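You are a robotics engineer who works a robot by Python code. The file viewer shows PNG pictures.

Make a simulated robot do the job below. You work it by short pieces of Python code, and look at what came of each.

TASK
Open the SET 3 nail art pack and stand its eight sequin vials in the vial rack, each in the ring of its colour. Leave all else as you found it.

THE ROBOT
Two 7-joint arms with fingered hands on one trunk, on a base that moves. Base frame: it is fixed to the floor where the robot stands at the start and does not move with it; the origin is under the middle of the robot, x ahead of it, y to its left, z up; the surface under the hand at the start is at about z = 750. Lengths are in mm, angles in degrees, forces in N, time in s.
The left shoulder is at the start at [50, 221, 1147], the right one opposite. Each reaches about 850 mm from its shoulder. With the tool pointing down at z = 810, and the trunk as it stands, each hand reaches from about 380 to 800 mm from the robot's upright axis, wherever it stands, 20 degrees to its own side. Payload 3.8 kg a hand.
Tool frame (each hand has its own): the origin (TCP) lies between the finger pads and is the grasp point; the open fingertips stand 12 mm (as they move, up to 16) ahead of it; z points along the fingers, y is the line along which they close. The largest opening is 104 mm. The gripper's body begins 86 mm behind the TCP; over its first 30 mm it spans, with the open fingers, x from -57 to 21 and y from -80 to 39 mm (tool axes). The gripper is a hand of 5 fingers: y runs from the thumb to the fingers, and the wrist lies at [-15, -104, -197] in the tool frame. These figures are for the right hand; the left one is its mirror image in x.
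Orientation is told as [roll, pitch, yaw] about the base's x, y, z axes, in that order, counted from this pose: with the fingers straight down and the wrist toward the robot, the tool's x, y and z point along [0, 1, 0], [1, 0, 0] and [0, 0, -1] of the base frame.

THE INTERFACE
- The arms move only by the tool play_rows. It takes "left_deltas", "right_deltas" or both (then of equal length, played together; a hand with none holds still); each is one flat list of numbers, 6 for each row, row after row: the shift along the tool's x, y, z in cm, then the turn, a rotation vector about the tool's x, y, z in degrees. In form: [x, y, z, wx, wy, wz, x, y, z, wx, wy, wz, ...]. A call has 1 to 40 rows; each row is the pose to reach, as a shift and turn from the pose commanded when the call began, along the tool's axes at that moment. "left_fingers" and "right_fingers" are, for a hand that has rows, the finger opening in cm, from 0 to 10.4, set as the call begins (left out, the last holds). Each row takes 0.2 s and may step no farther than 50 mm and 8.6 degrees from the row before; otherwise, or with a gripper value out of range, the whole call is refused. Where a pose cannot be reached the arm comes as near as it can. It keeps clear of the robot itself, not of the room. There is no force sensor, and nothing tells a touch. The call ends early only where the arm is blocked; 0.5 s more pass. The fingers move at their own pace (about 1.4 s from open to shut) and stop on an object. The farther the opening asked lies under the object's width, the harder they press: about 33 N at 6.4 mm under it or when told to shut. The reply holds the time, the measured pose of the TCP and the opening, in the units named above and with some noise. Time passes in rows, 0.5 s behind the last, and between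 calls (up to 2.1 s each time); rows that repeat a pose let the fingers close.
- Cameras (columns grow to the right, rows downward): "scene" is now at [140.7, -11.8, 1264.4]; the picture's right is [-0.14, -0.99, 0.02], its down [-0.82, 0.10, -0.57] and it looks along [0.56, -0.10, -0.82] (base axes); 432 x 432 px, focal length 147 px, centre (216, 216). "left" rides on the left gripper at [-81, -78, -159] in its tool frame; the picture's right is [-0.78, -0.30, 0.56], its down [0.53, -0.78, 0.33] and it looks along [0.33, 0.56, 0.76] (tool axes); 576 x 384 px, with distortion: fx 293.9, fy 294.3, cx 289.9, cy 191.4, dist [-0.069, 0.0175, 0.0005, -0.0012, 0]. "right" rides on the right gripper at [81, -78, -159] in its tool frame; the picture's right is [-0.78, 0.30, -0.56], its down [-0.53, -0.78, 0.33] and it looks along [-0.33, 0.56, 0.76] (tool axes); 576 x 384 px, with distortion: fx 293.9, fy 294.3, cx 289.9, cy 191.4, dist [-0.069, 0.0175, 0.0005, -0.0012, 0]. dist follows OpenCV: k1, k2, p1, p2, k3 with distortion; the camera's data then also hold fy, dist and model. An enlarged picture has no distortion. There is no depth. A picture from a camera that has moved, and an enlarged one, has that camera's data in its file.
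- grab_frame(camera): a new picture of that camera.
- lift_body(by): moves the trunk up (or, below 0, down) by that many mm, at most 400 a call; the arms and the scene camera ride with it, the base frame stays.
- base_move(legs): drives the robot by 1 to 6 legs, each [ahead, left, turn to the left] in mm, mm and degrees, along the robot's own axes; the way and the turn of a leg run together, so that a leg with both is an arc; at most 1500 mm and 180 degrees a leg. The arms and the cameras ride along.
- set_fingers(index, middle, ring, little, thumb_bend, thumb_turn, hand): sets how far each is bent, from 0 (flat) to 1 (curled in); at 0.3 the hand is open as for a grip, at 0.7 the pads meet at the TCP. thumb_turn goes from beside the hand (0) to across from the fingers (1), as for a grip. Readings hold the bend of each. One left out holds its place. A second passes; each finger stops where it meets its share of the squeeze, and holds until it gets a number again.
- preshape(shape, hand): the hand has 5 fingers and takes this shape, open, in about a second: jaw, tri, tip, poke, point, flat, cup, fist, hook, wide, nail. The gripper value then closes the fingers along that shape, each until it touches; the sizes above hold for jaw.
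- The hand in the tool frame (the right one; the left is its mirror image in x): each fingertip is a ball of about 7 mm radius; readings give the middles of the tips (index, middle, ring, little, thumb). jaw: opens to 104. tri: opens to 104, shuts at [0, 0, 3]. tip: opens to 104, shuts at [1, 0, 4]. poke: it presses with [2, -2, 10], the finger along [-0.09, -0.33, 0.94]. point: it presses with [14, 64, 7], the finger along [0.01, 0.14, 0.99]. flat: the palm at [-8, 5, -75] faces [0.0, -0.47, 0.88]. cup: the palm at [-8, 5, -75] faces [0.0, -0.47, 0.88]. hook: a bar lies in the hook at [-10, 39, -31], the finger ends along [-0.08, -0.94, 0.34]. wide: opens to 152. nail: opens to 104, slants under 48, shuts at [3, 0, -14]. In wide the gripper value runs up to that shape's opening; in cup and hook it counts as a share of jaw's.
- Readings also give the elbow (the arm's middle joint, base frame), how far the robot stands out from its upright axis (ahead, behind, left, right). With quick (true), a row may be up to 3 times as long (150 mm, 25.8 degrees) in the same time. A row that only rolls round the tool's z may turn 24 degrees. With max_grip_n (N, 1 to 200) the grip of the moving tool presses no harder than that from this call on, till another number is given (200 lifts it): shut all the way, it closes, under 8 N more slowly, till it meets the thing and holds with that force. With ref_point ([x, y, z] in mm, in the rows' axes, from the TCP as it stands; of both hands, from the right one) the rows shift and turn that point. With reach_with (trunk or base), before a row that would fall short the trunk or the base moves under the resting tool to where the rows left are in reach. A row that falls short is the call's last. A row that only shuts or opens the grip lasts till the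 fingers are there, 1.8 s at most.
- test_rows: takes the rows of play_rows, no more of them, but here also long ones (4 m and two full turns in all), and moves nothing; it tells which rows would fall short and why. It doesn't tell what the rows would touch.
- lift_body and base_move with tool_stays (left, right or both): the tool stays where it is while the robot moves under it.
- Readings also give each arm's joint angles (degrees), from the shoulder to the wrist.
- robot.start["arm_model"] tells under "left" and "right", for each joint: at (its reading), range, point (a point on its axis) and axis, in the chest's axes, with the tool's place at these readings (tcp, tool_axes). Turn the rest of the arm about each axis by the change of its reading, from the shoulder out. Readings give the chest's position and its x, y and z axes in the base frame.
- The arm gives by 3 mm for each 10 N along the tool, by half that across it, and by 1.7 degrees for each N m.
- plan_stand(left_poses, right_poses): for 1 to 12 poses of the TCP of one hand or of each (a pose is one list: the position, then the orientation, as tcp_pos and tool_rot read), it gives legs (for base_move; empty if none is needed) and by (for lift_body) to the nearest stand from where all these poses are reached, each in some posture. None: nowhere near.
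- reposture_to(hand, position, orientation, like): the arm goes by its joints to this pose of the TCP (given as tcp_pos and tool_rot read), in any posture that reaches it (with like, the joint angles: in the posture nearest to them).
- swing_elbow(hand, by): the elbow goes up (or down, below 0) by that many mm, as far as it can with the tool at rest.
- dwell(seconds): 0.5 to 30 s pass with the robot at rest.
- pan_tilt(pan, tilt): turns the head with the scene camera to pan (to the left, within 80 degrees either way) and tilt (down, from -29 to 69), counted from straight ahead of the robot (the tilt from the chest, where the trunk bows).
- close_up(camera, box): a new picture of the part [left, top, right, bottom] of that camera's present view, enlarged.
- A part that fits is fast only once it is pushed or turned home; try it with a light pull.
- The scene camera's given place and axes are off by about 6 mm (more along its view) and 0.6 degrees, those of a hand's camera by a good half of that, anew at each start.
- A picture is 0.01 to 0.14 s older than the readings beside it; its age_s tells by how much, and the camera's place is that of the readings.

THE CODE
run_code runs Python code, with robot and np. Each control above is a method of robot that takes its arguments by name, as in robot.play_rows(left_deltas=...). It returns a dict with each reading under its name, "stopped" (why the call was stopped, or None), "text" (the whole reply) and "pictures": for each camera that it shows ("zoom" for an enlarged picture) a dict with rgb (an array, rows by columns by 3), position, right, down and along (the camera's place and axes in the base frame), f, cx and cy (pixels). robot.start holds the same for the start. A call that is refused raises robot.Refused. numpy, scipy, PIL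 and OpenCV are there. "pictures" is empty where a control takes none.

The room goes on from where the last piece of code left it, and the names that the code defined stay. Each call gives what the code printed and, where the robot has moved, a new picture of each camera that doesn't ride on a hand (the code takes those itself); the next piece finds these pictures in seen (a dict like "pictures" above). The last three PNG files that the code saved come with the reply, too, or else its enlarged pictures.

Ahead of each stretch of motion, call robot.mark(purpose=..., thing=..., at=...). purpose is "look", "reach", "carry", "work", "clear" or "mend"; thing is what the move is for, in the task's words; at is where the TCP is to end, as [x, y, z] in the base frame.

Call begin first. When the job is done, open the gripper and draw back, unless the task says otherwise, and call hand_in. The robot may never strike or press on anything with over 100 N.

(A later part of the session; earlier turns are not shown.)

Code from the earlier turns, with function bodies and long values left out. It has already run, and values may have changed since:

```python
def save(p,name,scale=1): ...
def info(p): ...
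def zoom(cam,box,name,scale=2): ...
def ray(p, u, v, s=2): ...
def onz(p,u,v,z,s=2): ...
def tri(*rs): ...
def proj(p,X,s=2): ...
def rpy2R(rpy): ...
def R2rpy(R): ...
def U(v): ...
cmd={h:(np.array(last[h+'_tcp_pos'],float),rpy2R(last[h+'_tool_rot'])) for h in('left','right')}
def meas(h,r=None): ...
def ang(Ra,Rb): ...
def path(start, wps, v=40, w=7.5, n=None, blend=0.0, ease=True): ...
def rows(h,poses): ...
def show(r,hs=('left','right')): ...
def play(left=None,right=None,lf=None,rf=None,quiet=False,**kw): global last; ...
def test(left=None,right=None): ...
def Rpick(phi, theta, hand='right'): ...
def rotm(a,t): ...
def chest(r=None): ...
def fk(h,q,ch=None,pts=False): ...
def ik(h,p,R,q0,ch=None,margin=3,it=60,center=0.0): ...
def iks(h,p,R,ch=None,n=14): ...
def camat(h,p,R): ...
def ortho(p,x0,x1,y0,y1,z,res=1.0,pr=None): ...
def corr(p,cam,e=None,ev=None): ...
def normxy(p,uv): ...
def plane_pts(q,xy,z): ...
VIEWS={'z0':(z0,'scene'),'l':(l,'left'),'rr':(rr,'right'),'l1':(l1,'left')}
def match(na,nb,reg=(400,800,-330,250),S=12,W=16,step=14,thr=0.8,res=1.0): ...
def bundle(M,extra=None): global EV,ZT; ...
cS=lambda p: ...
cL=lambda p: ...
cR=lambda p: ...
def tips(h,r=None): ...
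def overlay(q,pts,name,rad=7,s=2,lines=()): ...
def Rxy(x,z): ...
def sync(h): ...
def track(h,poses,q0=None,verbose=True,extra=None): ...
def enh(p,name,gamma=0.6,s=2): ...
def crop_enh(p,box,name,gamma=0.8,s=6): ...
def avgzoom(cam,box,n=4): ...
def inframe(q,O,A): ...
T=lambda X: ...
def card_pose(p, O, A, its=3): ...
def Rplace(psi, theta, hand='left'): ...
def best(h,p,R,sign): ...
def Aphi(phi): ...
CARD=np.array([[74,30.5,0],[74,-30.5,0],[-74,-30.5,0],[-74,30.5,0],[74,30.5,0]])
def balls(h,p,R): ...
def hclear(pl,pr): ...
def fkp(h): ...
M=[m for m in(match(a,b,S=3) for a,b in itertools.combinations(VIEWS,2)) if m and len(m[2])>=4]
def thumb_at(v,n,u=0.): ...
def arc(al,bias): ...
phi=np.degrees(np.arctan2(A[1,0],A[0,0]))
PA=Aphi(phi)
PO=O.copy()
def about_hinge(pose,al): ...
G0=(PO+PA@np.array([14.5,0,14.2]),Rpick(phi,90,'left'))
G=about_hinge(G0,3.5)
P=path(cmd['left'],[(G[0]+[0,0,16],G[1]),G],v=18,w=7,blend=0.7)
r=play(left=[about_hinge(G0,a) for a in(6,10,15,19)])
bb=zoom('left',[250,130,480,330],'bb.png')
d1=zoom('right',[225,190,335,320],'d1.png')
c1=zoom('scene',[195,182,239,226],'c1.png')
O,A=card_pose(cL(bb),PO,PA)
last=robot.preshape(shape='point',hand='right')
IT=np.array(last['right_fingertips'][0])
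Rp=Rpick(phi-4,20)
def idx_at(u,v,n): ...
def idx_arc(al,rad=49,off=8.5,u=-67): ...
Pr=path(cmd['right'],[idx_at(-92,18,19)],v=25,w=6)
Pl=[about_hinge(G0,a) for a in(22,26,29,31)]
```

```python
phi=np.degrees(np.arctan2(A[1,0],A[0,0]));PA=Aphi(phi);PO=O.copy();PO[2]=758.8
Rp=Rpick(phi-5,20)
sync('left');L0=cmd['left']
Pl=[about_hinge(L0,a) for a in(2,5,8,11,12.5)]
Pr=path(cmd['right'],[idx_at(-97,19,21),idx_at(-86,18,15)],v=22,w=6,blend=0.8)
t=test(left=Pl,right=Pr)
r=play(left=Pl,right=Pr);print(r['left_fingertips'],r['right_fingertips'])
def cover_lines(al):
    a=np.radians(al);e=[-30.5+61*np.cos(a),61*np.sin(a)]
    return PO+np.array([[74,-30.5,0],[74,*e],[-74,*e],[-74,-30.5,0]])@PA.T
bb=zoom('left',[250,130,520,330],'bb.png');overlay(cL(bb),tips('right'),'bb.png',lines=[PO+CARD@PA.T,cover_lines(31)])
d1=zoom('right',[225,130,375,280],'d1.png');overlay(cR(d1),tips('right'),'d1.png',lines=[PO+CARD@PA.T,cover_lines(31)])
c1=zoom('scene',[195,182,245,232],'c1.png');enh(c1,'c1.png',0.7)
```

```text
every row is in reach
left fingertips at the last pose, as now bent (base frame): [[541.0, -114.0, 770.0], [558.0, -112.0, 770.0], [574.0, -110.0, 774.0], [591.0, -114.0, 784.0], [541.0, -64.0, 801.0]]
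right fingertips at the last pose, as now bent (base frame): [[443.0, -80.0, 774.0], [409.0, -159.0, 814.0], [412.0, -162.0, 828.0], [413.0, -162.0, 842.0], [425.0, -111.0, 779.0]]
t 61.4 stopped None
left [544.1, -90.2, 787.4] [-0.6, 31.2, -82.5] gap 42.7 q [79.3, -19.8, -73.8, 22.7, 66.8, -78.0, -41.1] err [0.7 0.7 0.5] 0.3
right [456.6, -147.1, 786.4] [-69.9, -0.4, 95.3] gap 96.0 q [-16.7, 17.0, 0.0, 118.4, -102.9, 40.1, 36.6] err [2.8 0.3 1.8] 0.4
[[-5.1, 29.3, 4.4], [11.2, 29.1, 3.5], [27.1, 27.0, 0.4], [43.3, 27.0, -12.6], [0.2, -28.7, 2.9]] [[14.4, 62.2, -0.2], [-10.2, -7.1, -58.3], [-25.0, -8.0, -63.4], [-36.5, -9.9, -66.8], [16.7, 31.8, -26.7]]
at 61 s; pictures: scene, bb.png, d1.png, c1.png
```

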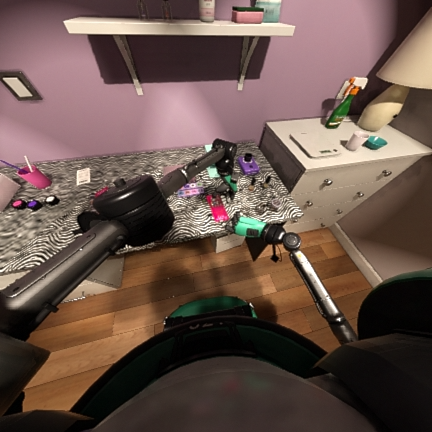

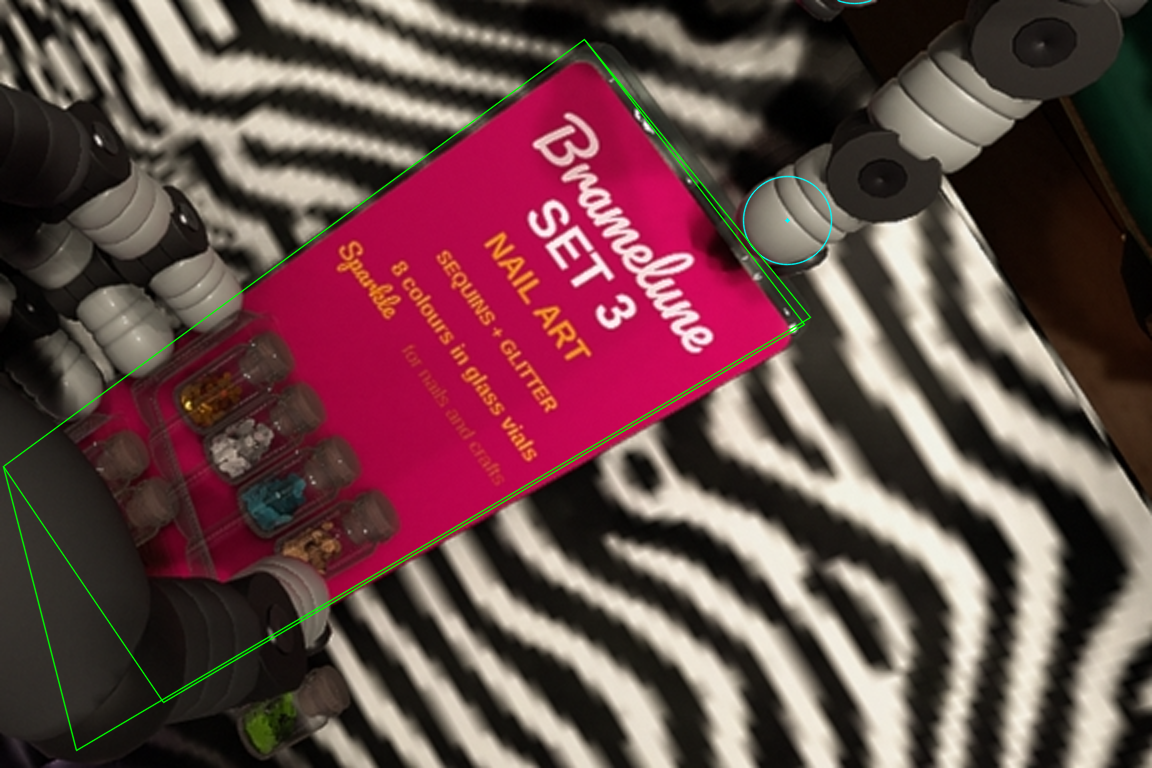

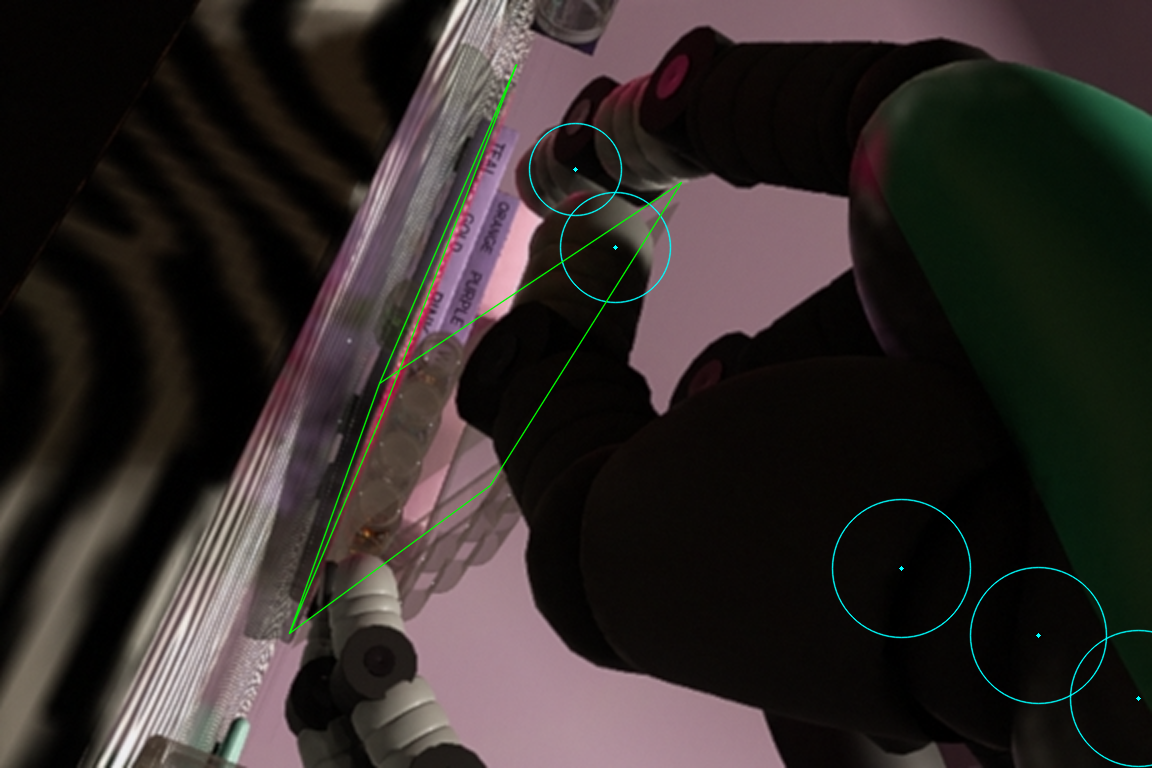

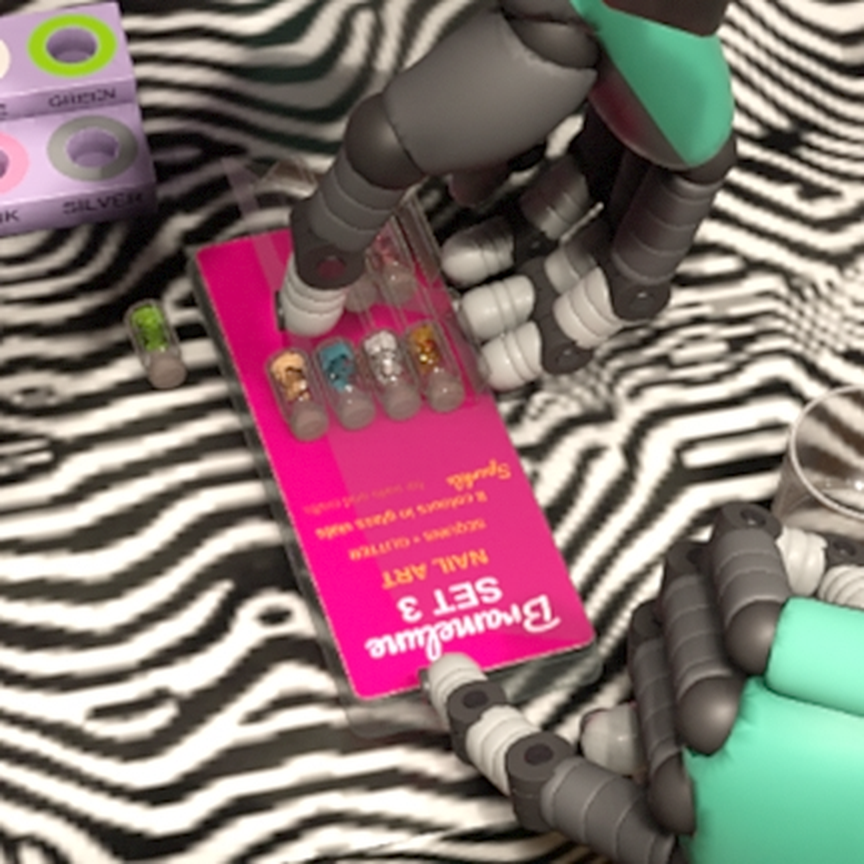

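```python
O,A=card_pose(cL(bb),PO,PA);print(O.round(1),A.round(3))
phi=np.degrees(np.arctan2(A[1,0],A[0,0]));PA=Aphi(phi);PO=O.copy();PO[2]=758.8
IT=np.array(last['right_fingertips'][0]);sync('right');sync('left')
robot.mark(purpose='work',thing='clear cover of the SET 3 pack',at=idx_arc(115)[0].round().tolist())
r=play(right=[idx_at(-77,19,14),idx_at(-68,19,14),idx_at(-66,19,18),idx_at(-66,18.5,19.5)])
L0=cmd['left']
r=play(left=[L0]*2,lf=62)
print(r['left_fingertips'])
bb=zoom('left',[250,130,520,330],'bb.png');overlay(cL(bb),tips('right'),'bb.png',lines=[PO+CARD@PA.T,cover_lines(31)])
d1=zoom('right',[225,130,375,280],'d1.png');enh(d1,'d1.png',0.6)
c1=zoom('scene',[195,182,245,232],'c1.png');enh(c1,'c1.png',0.7)
```

```text
n 20 rms 0.0
[528.2 -81.4 758.2] [[ 0.986 -0.164  0.01 ]
 [ 0.164  0.986  0.001]
 [-0.01   0.     1.   ]]
t 62.7 stopped None
right [470.5, -135.6, 791.4] [-70.2, 0.1, 95.3] gap 96.0 q [-13.4, 16.2, -2.1, 117.6, -107.1, 39.9, 39.9] err [-0.3 -0.1 -0.4] 0.2
t 64.2 stopped None
left [544.0, -90.7, 787.7] [-0.7, 31.2, -82.6] gap 61.1 q [79.2, -19.9, -73.8, 22.6, 66.8, -78.0, -41.1] err [-0.1 -0.5  0.3] 0.1
[[-6.0, 37.8, 3.6], [11.0, 38.7, 4.0], [28.3, 38.0, 0.0], [42.5, 41.0, -12.0], [0.2, -39.6, 2.7]]
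at 64 s; pictures: scene, bb.png, d1.png, c1.png
```

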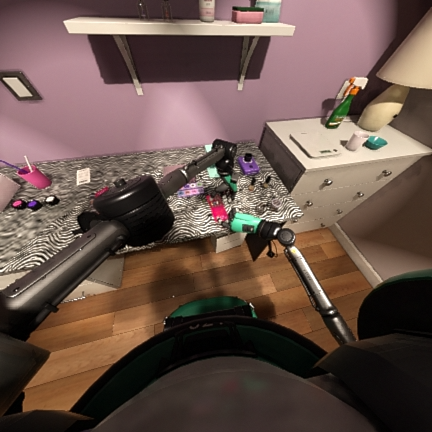

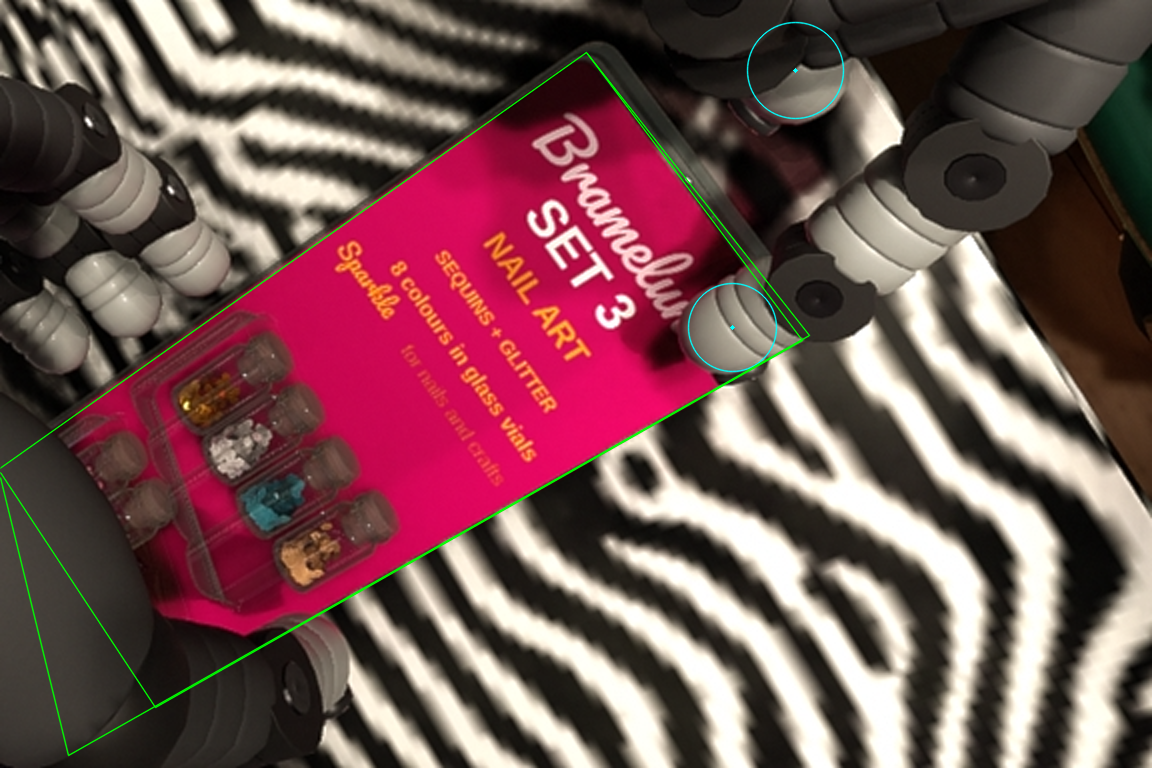

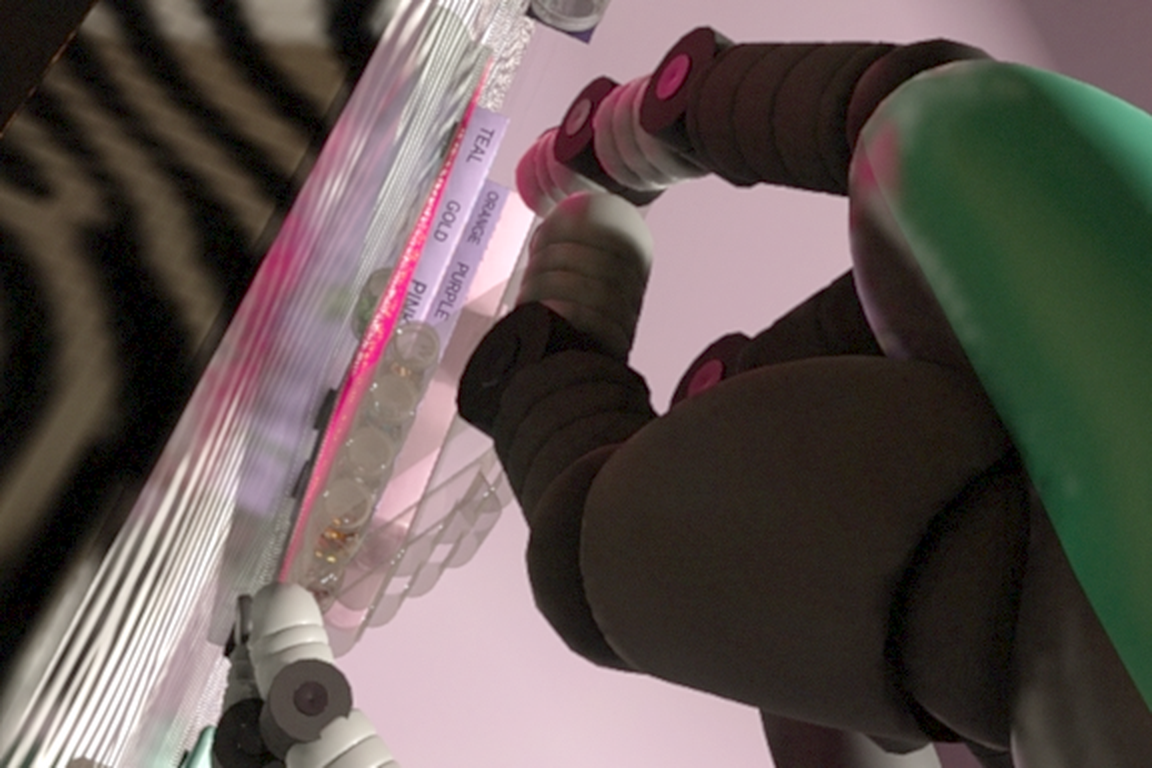

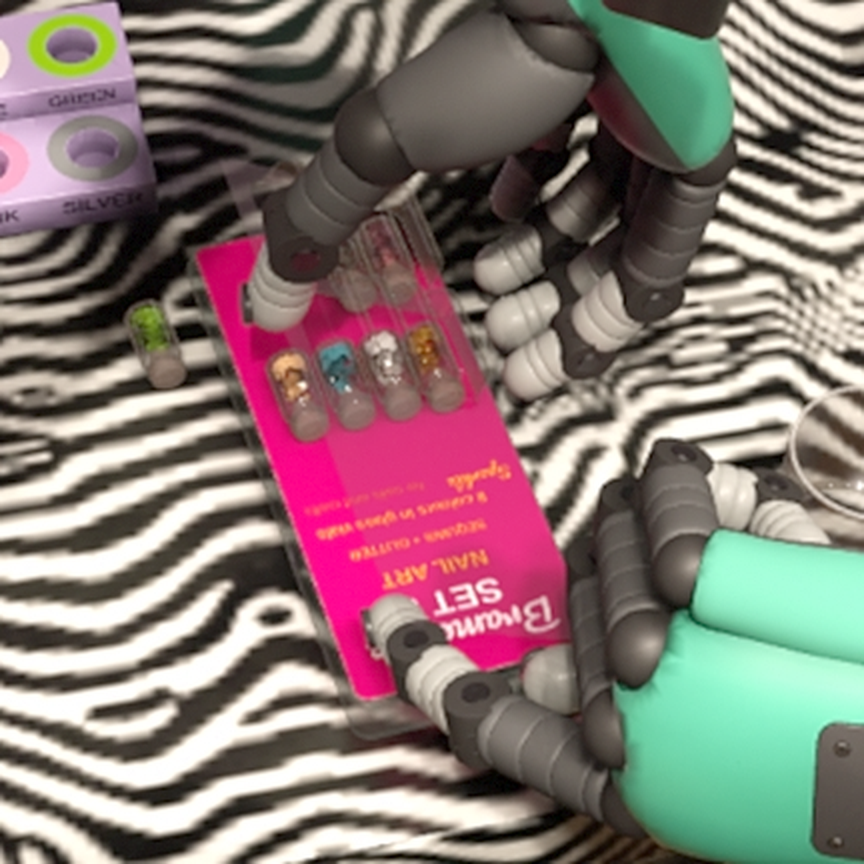

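```python
L0=cmd['left']
hov=(np.array([535,5,850.]),Rpick(10,45,'left'))
Pl=path(L0,[(L0[0]+[0,-4,35],about_hinge(L0,-8)[1]),(L0[0]+[0,15,75],about_hinge(L0,-25)[1]),hov],v=25,w=7,blend=1.2);print(len(Pl))
Rs=cmd['right']
Pr=[Rs]*6+[idx_arc(a,u=-66) for a in(34,39,45,52,60,68,76,84,92,100,106,110)]
t=test(left=Pl,right=Pr)
Pl2=Pl+[Pl[-1]]*(len(Pr)-len(Pl));print([hclear(a,b)[0] for a,b in zip(Pl2,Pr)])
print([ (((balls('left',*a)[0]-(PO+PA@[0,-30.5,0]))@PA)[:5,1:].round().astype(int).tolist()[0]) for a in Pl])
if 'every row is in reach' in t['text']:
    r=play(left=Pl,right=Pr)
    l4=robot.grab_frame(camera='left')['pictures']['left'];save(l4,'l4.png',2)
    d1=zoom('right',[180,100,380,330],'d1.png');enh(d1,'d1.png',0.6)
    c1=zoom('scene',[195,182,245,232],'c1.png');enh(c1,'c1.png',0.7)
```

```text
12
every row is in reach
left fingertips at the last pose, as now bent (base frame): [[540.0, -33.0, 844.0], [552.0, -32.0, 856.0], [561.0, -29.0, 871.0], [563.0, -32.0, 889.0], [530.0, 43.0, 849.0]]
right fingertips at the last pose, as now bent (base frame): [[470.0, -131.0, 808.0], [430.0, -204.0, 850.0], [431.0, -206.0, 866.0], [431.0, -207.0, 879.0], [446.0, -165.0, 814.0]]
[52, 56, 63, 65, 65, 61, 56, 53, 47, 44, 45, 48, 51, 55, 60, 66, 70, 73]
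[[-24, 12], [-26, 34], [-25, 58], [-19, 78], [-10, 90], [1, 93], [13, 91], [25, 89], [37, 88], [49, 86], [60, 85], [65, 85]]
t 68.2 stopped None
left [535.5, 3.2, 849.8] [44.9, 0.0, -79.9] gap 60.8 q [61.5, 38.9, -75.7, 112.3, 23.2, -47.2, -11.4] err [ 0.5 -1.8 -0.2] 0.1
right [479.5, -193.1, 821.3] [-70.2, 0.3, 95.4] gap 96.0 q [-13.0, 21.5, 6.2, 118.7, -99.1, 45.2, 40.8] err [-0.8 -0.6  0.1] 0.4
at 68 s; pictures: scene, l4.png, d1.png, c1.png
```

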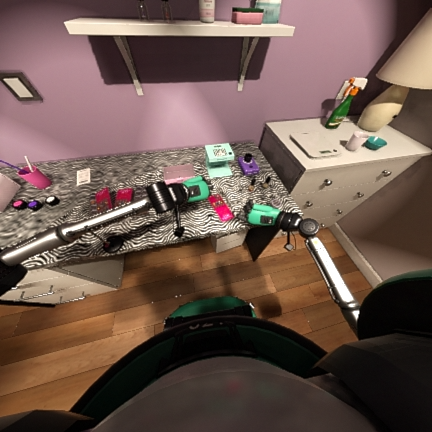

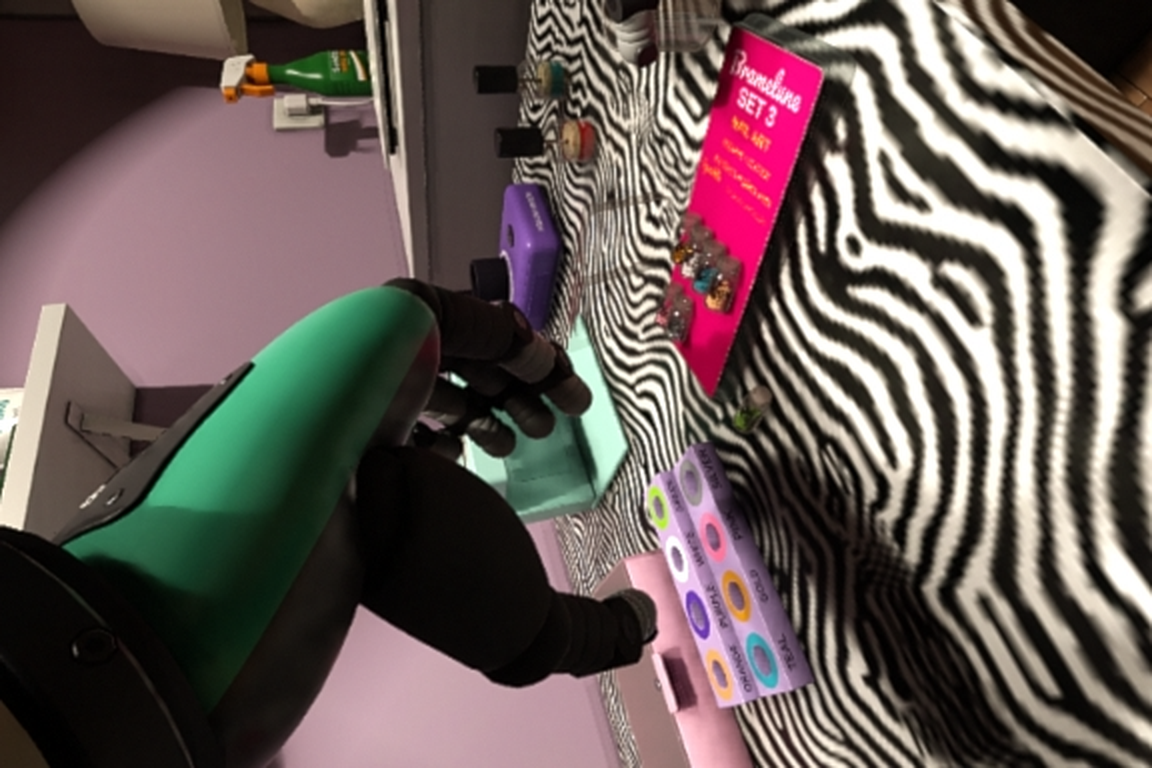

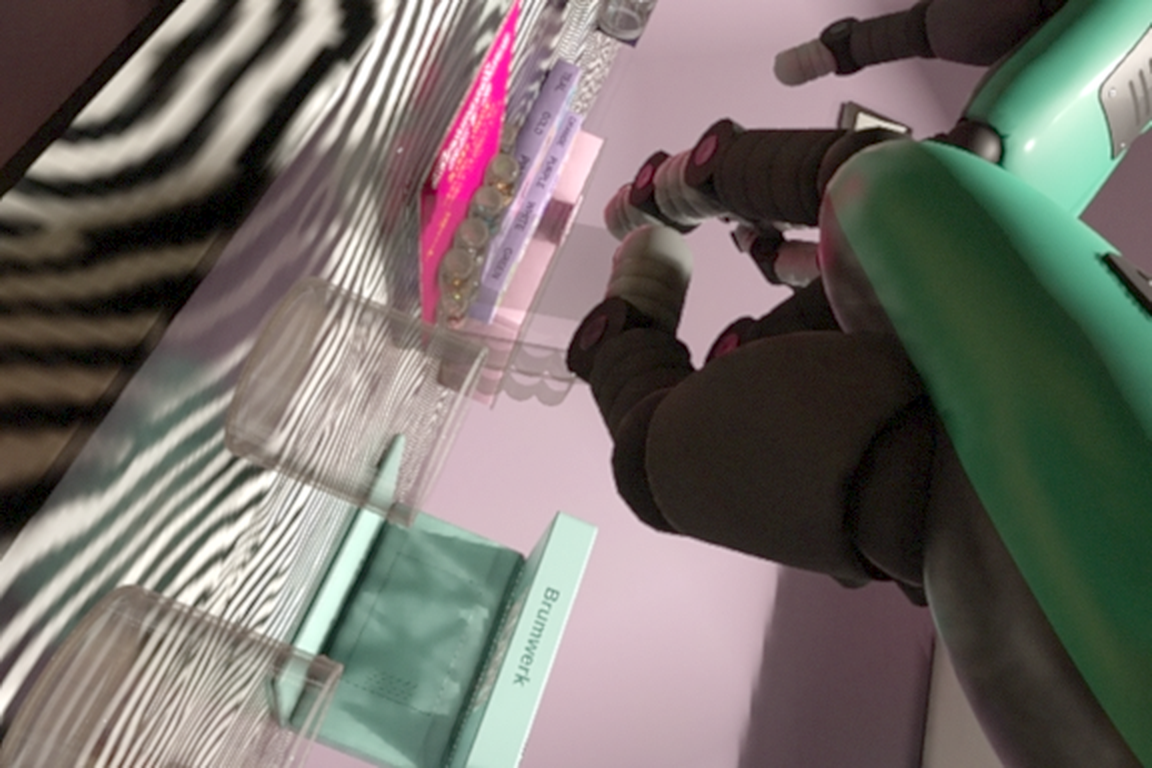

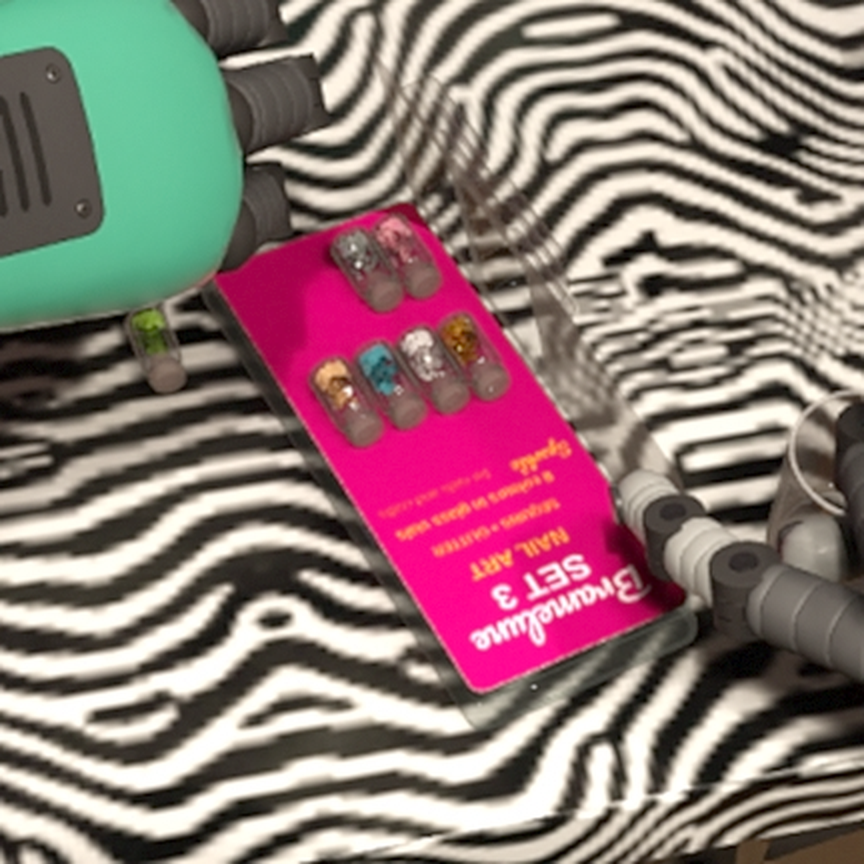

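```python
a,b,c,d=[onz(cS(c1),*uv,758.8) for uv in[(215,283),(408,202),(686,603),(478,692)]];print(a,b,c,d)
uu=U((a+b)-(c+d));PO=(a+b+c+d)/4;phi=np.degrees(np.arctan2(uu[1],uu[0]));PA=Aphi(phi);print(PO,phi)
bb=zoom('left',[300,0,440,210],'bb.png')
O,A=card_pose(cL(bb),PO,PA);print(O.round(1),A.round(3))
overlay(cL(bb),tips('right'),'bb.png',lines=[PO+CARD@PA.T,cover_lines(90)])
d1=zoom('right',[220,130,340,250],'d1.png');overlay(cR(d1),tips('right'),'d1.png',lines=[PO+CARD@PA.T,cover_lines(90)])
overlay(cS(c1),tips('right'),'c1.png',lines=[PO+CARD@PA.T,cover_lines(90)])
print(((tips('right')-PO)@PA).round(1))
```

```text
[585.07581092 -45.67594899 758.8       ] [ 607.68931464 -100.84949468  758.8       ] [ 469.36952586 -148.22801278  758.8       ] [450.55587116 -93.63901004 758.8       ]
[528.17263064 -97.09811662 758.8       ] 19.26154405542635
n 19 rms 0.06
[531.1 -97.4 758.9] [[ 0.943 -0.333 -0.003]
 [ 0.333  0.943  0.001]
 [ 0.002 -0.002  1.   ]]
[[ -67.7  -13.    48.7]
 [-129.2  -69.    91.9]
 [-129.2  -69.8  107.5]
 [-128.9  -71.8  119.5]
 [ -99.9  -36.4   55.7]]
at 68 s; pictures: bb.png, d1.png, c1.png
```

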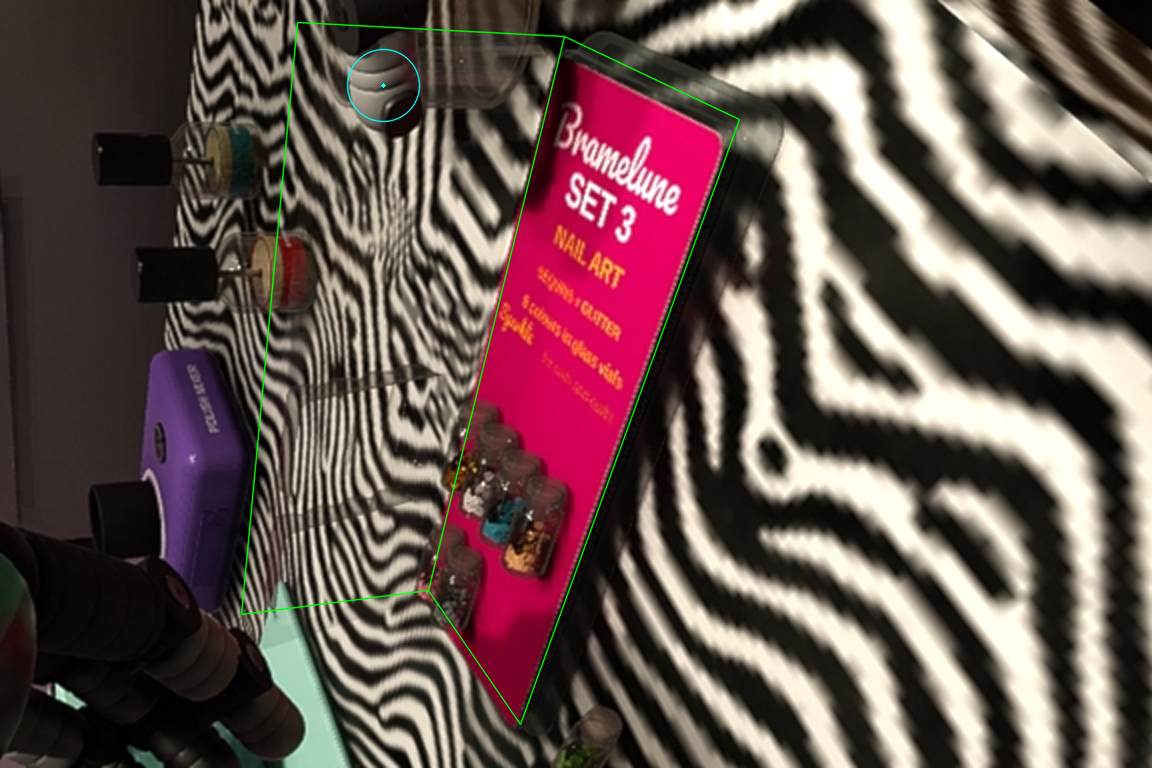

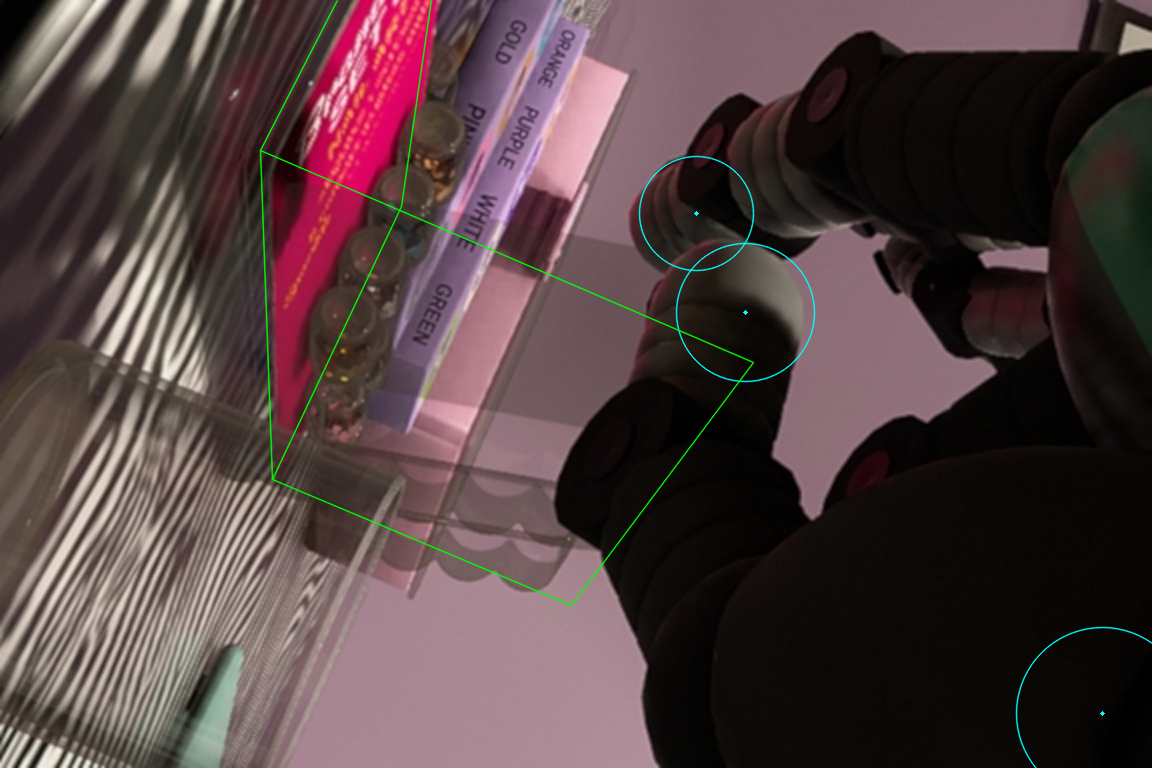

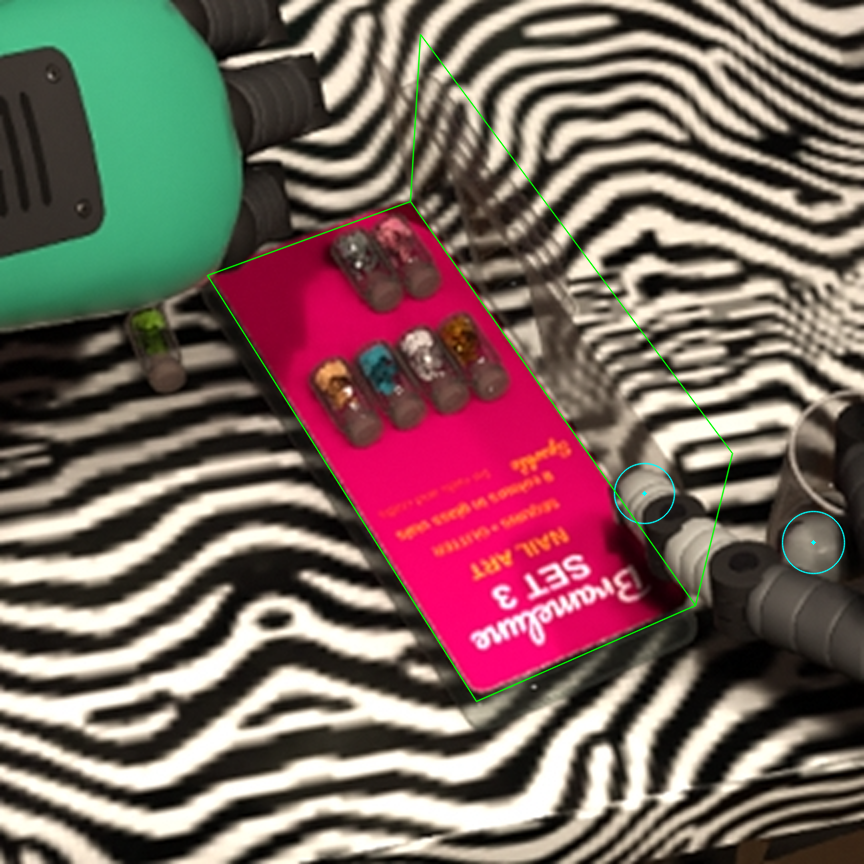

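```python
PO=np.array([529,-97.3,758.8]);phi=19.3;PA=Aphi(phi)
c0=zoom('scene',[195,182,245,232],'c0.png')
sync('right');p0,Rr=cmd['right']
r=play(right=[(p0-PA[:,1]*d,Rr) for d in np.linspace(1,8,8)])
d1=zoom('right',[220,130,340,250],'d1.png');overlay(cR(d1),tips('right'),'d1.png',lines=[PO+CARD@PA.T,cover_lines(90)])
c1=zoom('scene',[195,182,245,232],'c1.png');overlay(cS(c1),tips('right'),'c1.png',lines=[PO+CARD@PA.T,cover_lines(90)])
```

```text
t 70.3 stopped None
right [483.2, -199.8, 819.8] [-70.2, 0.2, 95.4] gap 96.0 q [-12.3, 22.0, 6.9, 117.6, -97.9, 45.7, 40.1] err [ 1.1  0.9 -1.5] 0.1
at 70 s; pictures: scene, c0.png, d1.png, c1.png
```

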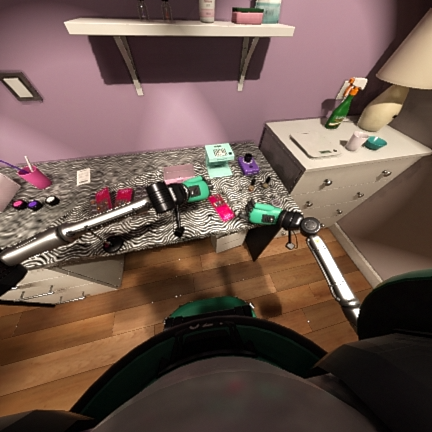

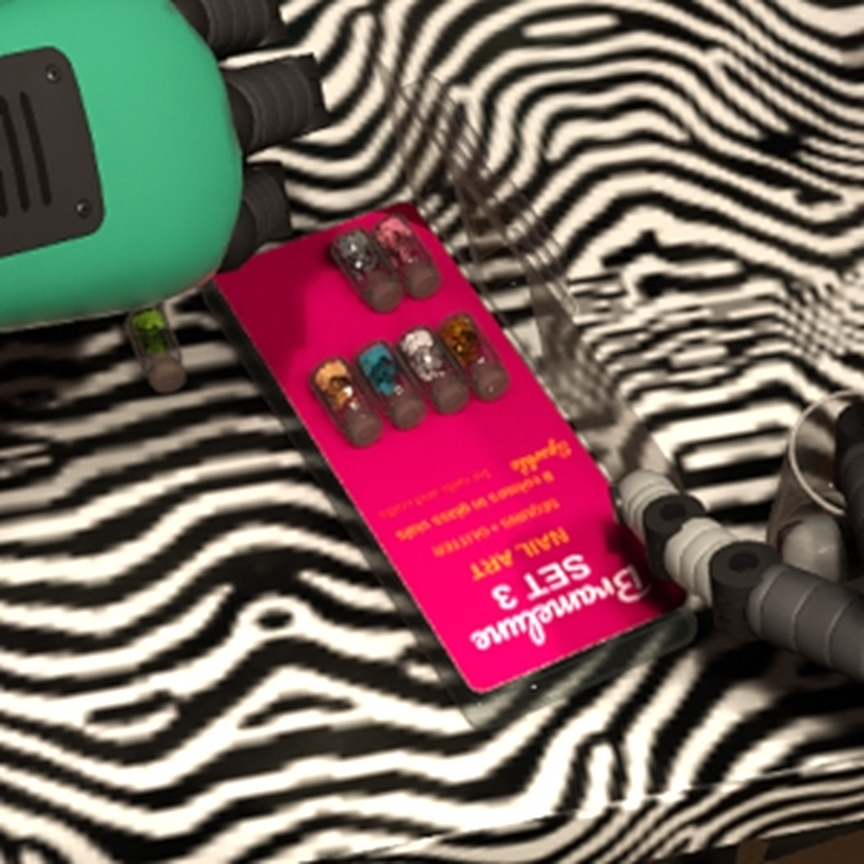

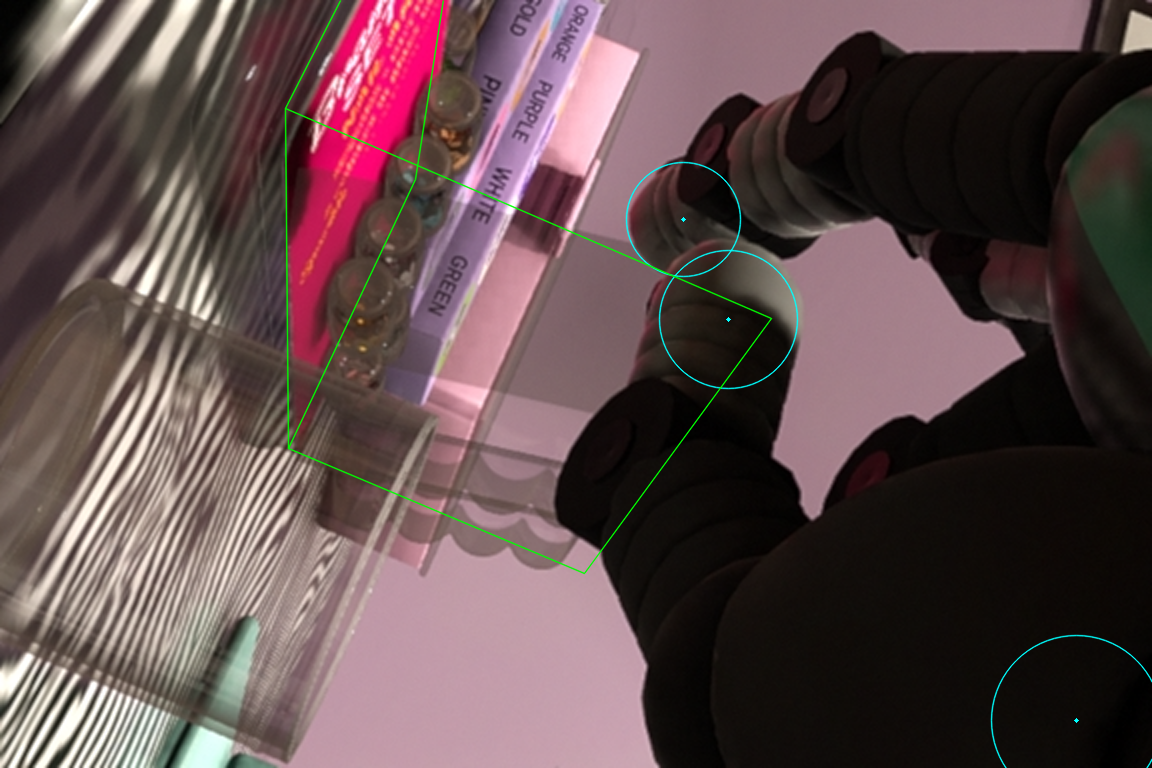

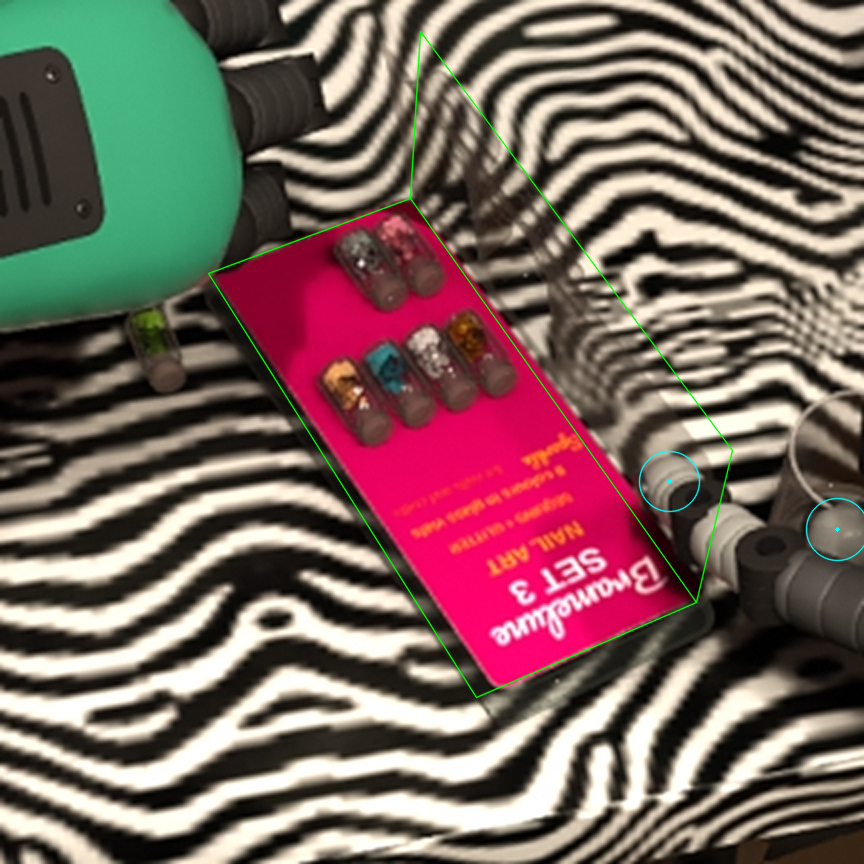

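```python
VIEWS['l4']=(l4,'left')
M+=[m for m in(match(a,'l4',S=4) for a in VIEWS if a!='l4') if m and len(m[2])>=4];bundle(M)
k1=zoom('left',[312,212,412,362],'k1.png')
k2=zoom('left',[345,180,405,235],'k2.png')
k3=zoom('left',[315,215,390,295],'k3.png')
```

```text
ZT 749.03 +- 0.44 {'scene': [-3.26, -2.37, -3.33, -0.32, 0.39, -0.06], 'left': [1.77, -0.88, 2.8, -0.08, -0.2, 0.38], 'right': [0.3, 1.37, -5.22, 0.01, -0.32, 0.06]}
[('z0', 'l', 162, 0.12), ('z0', 'rr', 177, 0.13), ('z0', 'l1', 139, 0.12), ('z0', 'l2', 16, 0.16), ('z0', 'r2', 38, 0.24), ('z0', 'r1', 151, 0.13), ('z0', 'l3', 36, 0.15), ('l', 'rr', 22, 0.17), ('l', 'l1', 9, 0.27), ('l', 'r2', 17, 0.21), ('l', 'r1', 46, 0.15), ('l', 'l3', 6, 0.22), ('rr', 'l1', 118, 0.15), ('rr', 'l2', 26, 0.14), ('rr', 'r2', 8, 0.15), ('rr', 'r1', 74, 0.18), ('rr', 'l3', 35, 0.13), ('l1', 'l2', 24, 0.23), ('l1', 'r2', 13, 0.21), ('l1', 'r1', 76, 0.19), ('l1', 'l3', 26, 0.21), ('l2', 'r2', 4, 0.31), ('l2', 'r1', 7, 0.2), ('r2', 'r1', 35, 0.19), ('r2', 'l3', 11, 0.15), ('r1', 'l3', 28, 0.16), ('z0', 'l4', 99, 0.12), ('l', 'l4', 30, 0.26), ('rr', 'l4', 69, 0.12), ('l1', 'l4', 65, 0.16), ('l2', 'l4', 4, 0.17), ('r2', 'l4', 22, 0.25), ('r1', 'l4', 72, 0.16), ('l3', 'l4', 23, 0.13)]
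sd [0.71 0.6  1.01 0.07 0.08 0.07 0.41 0.31 0.46 0.05 0.04 0.04 0.49 0.36
 0.61 0.06 0.05 0.05]
at 70 s; pictures: k1.png, k2.png, k3.png
```

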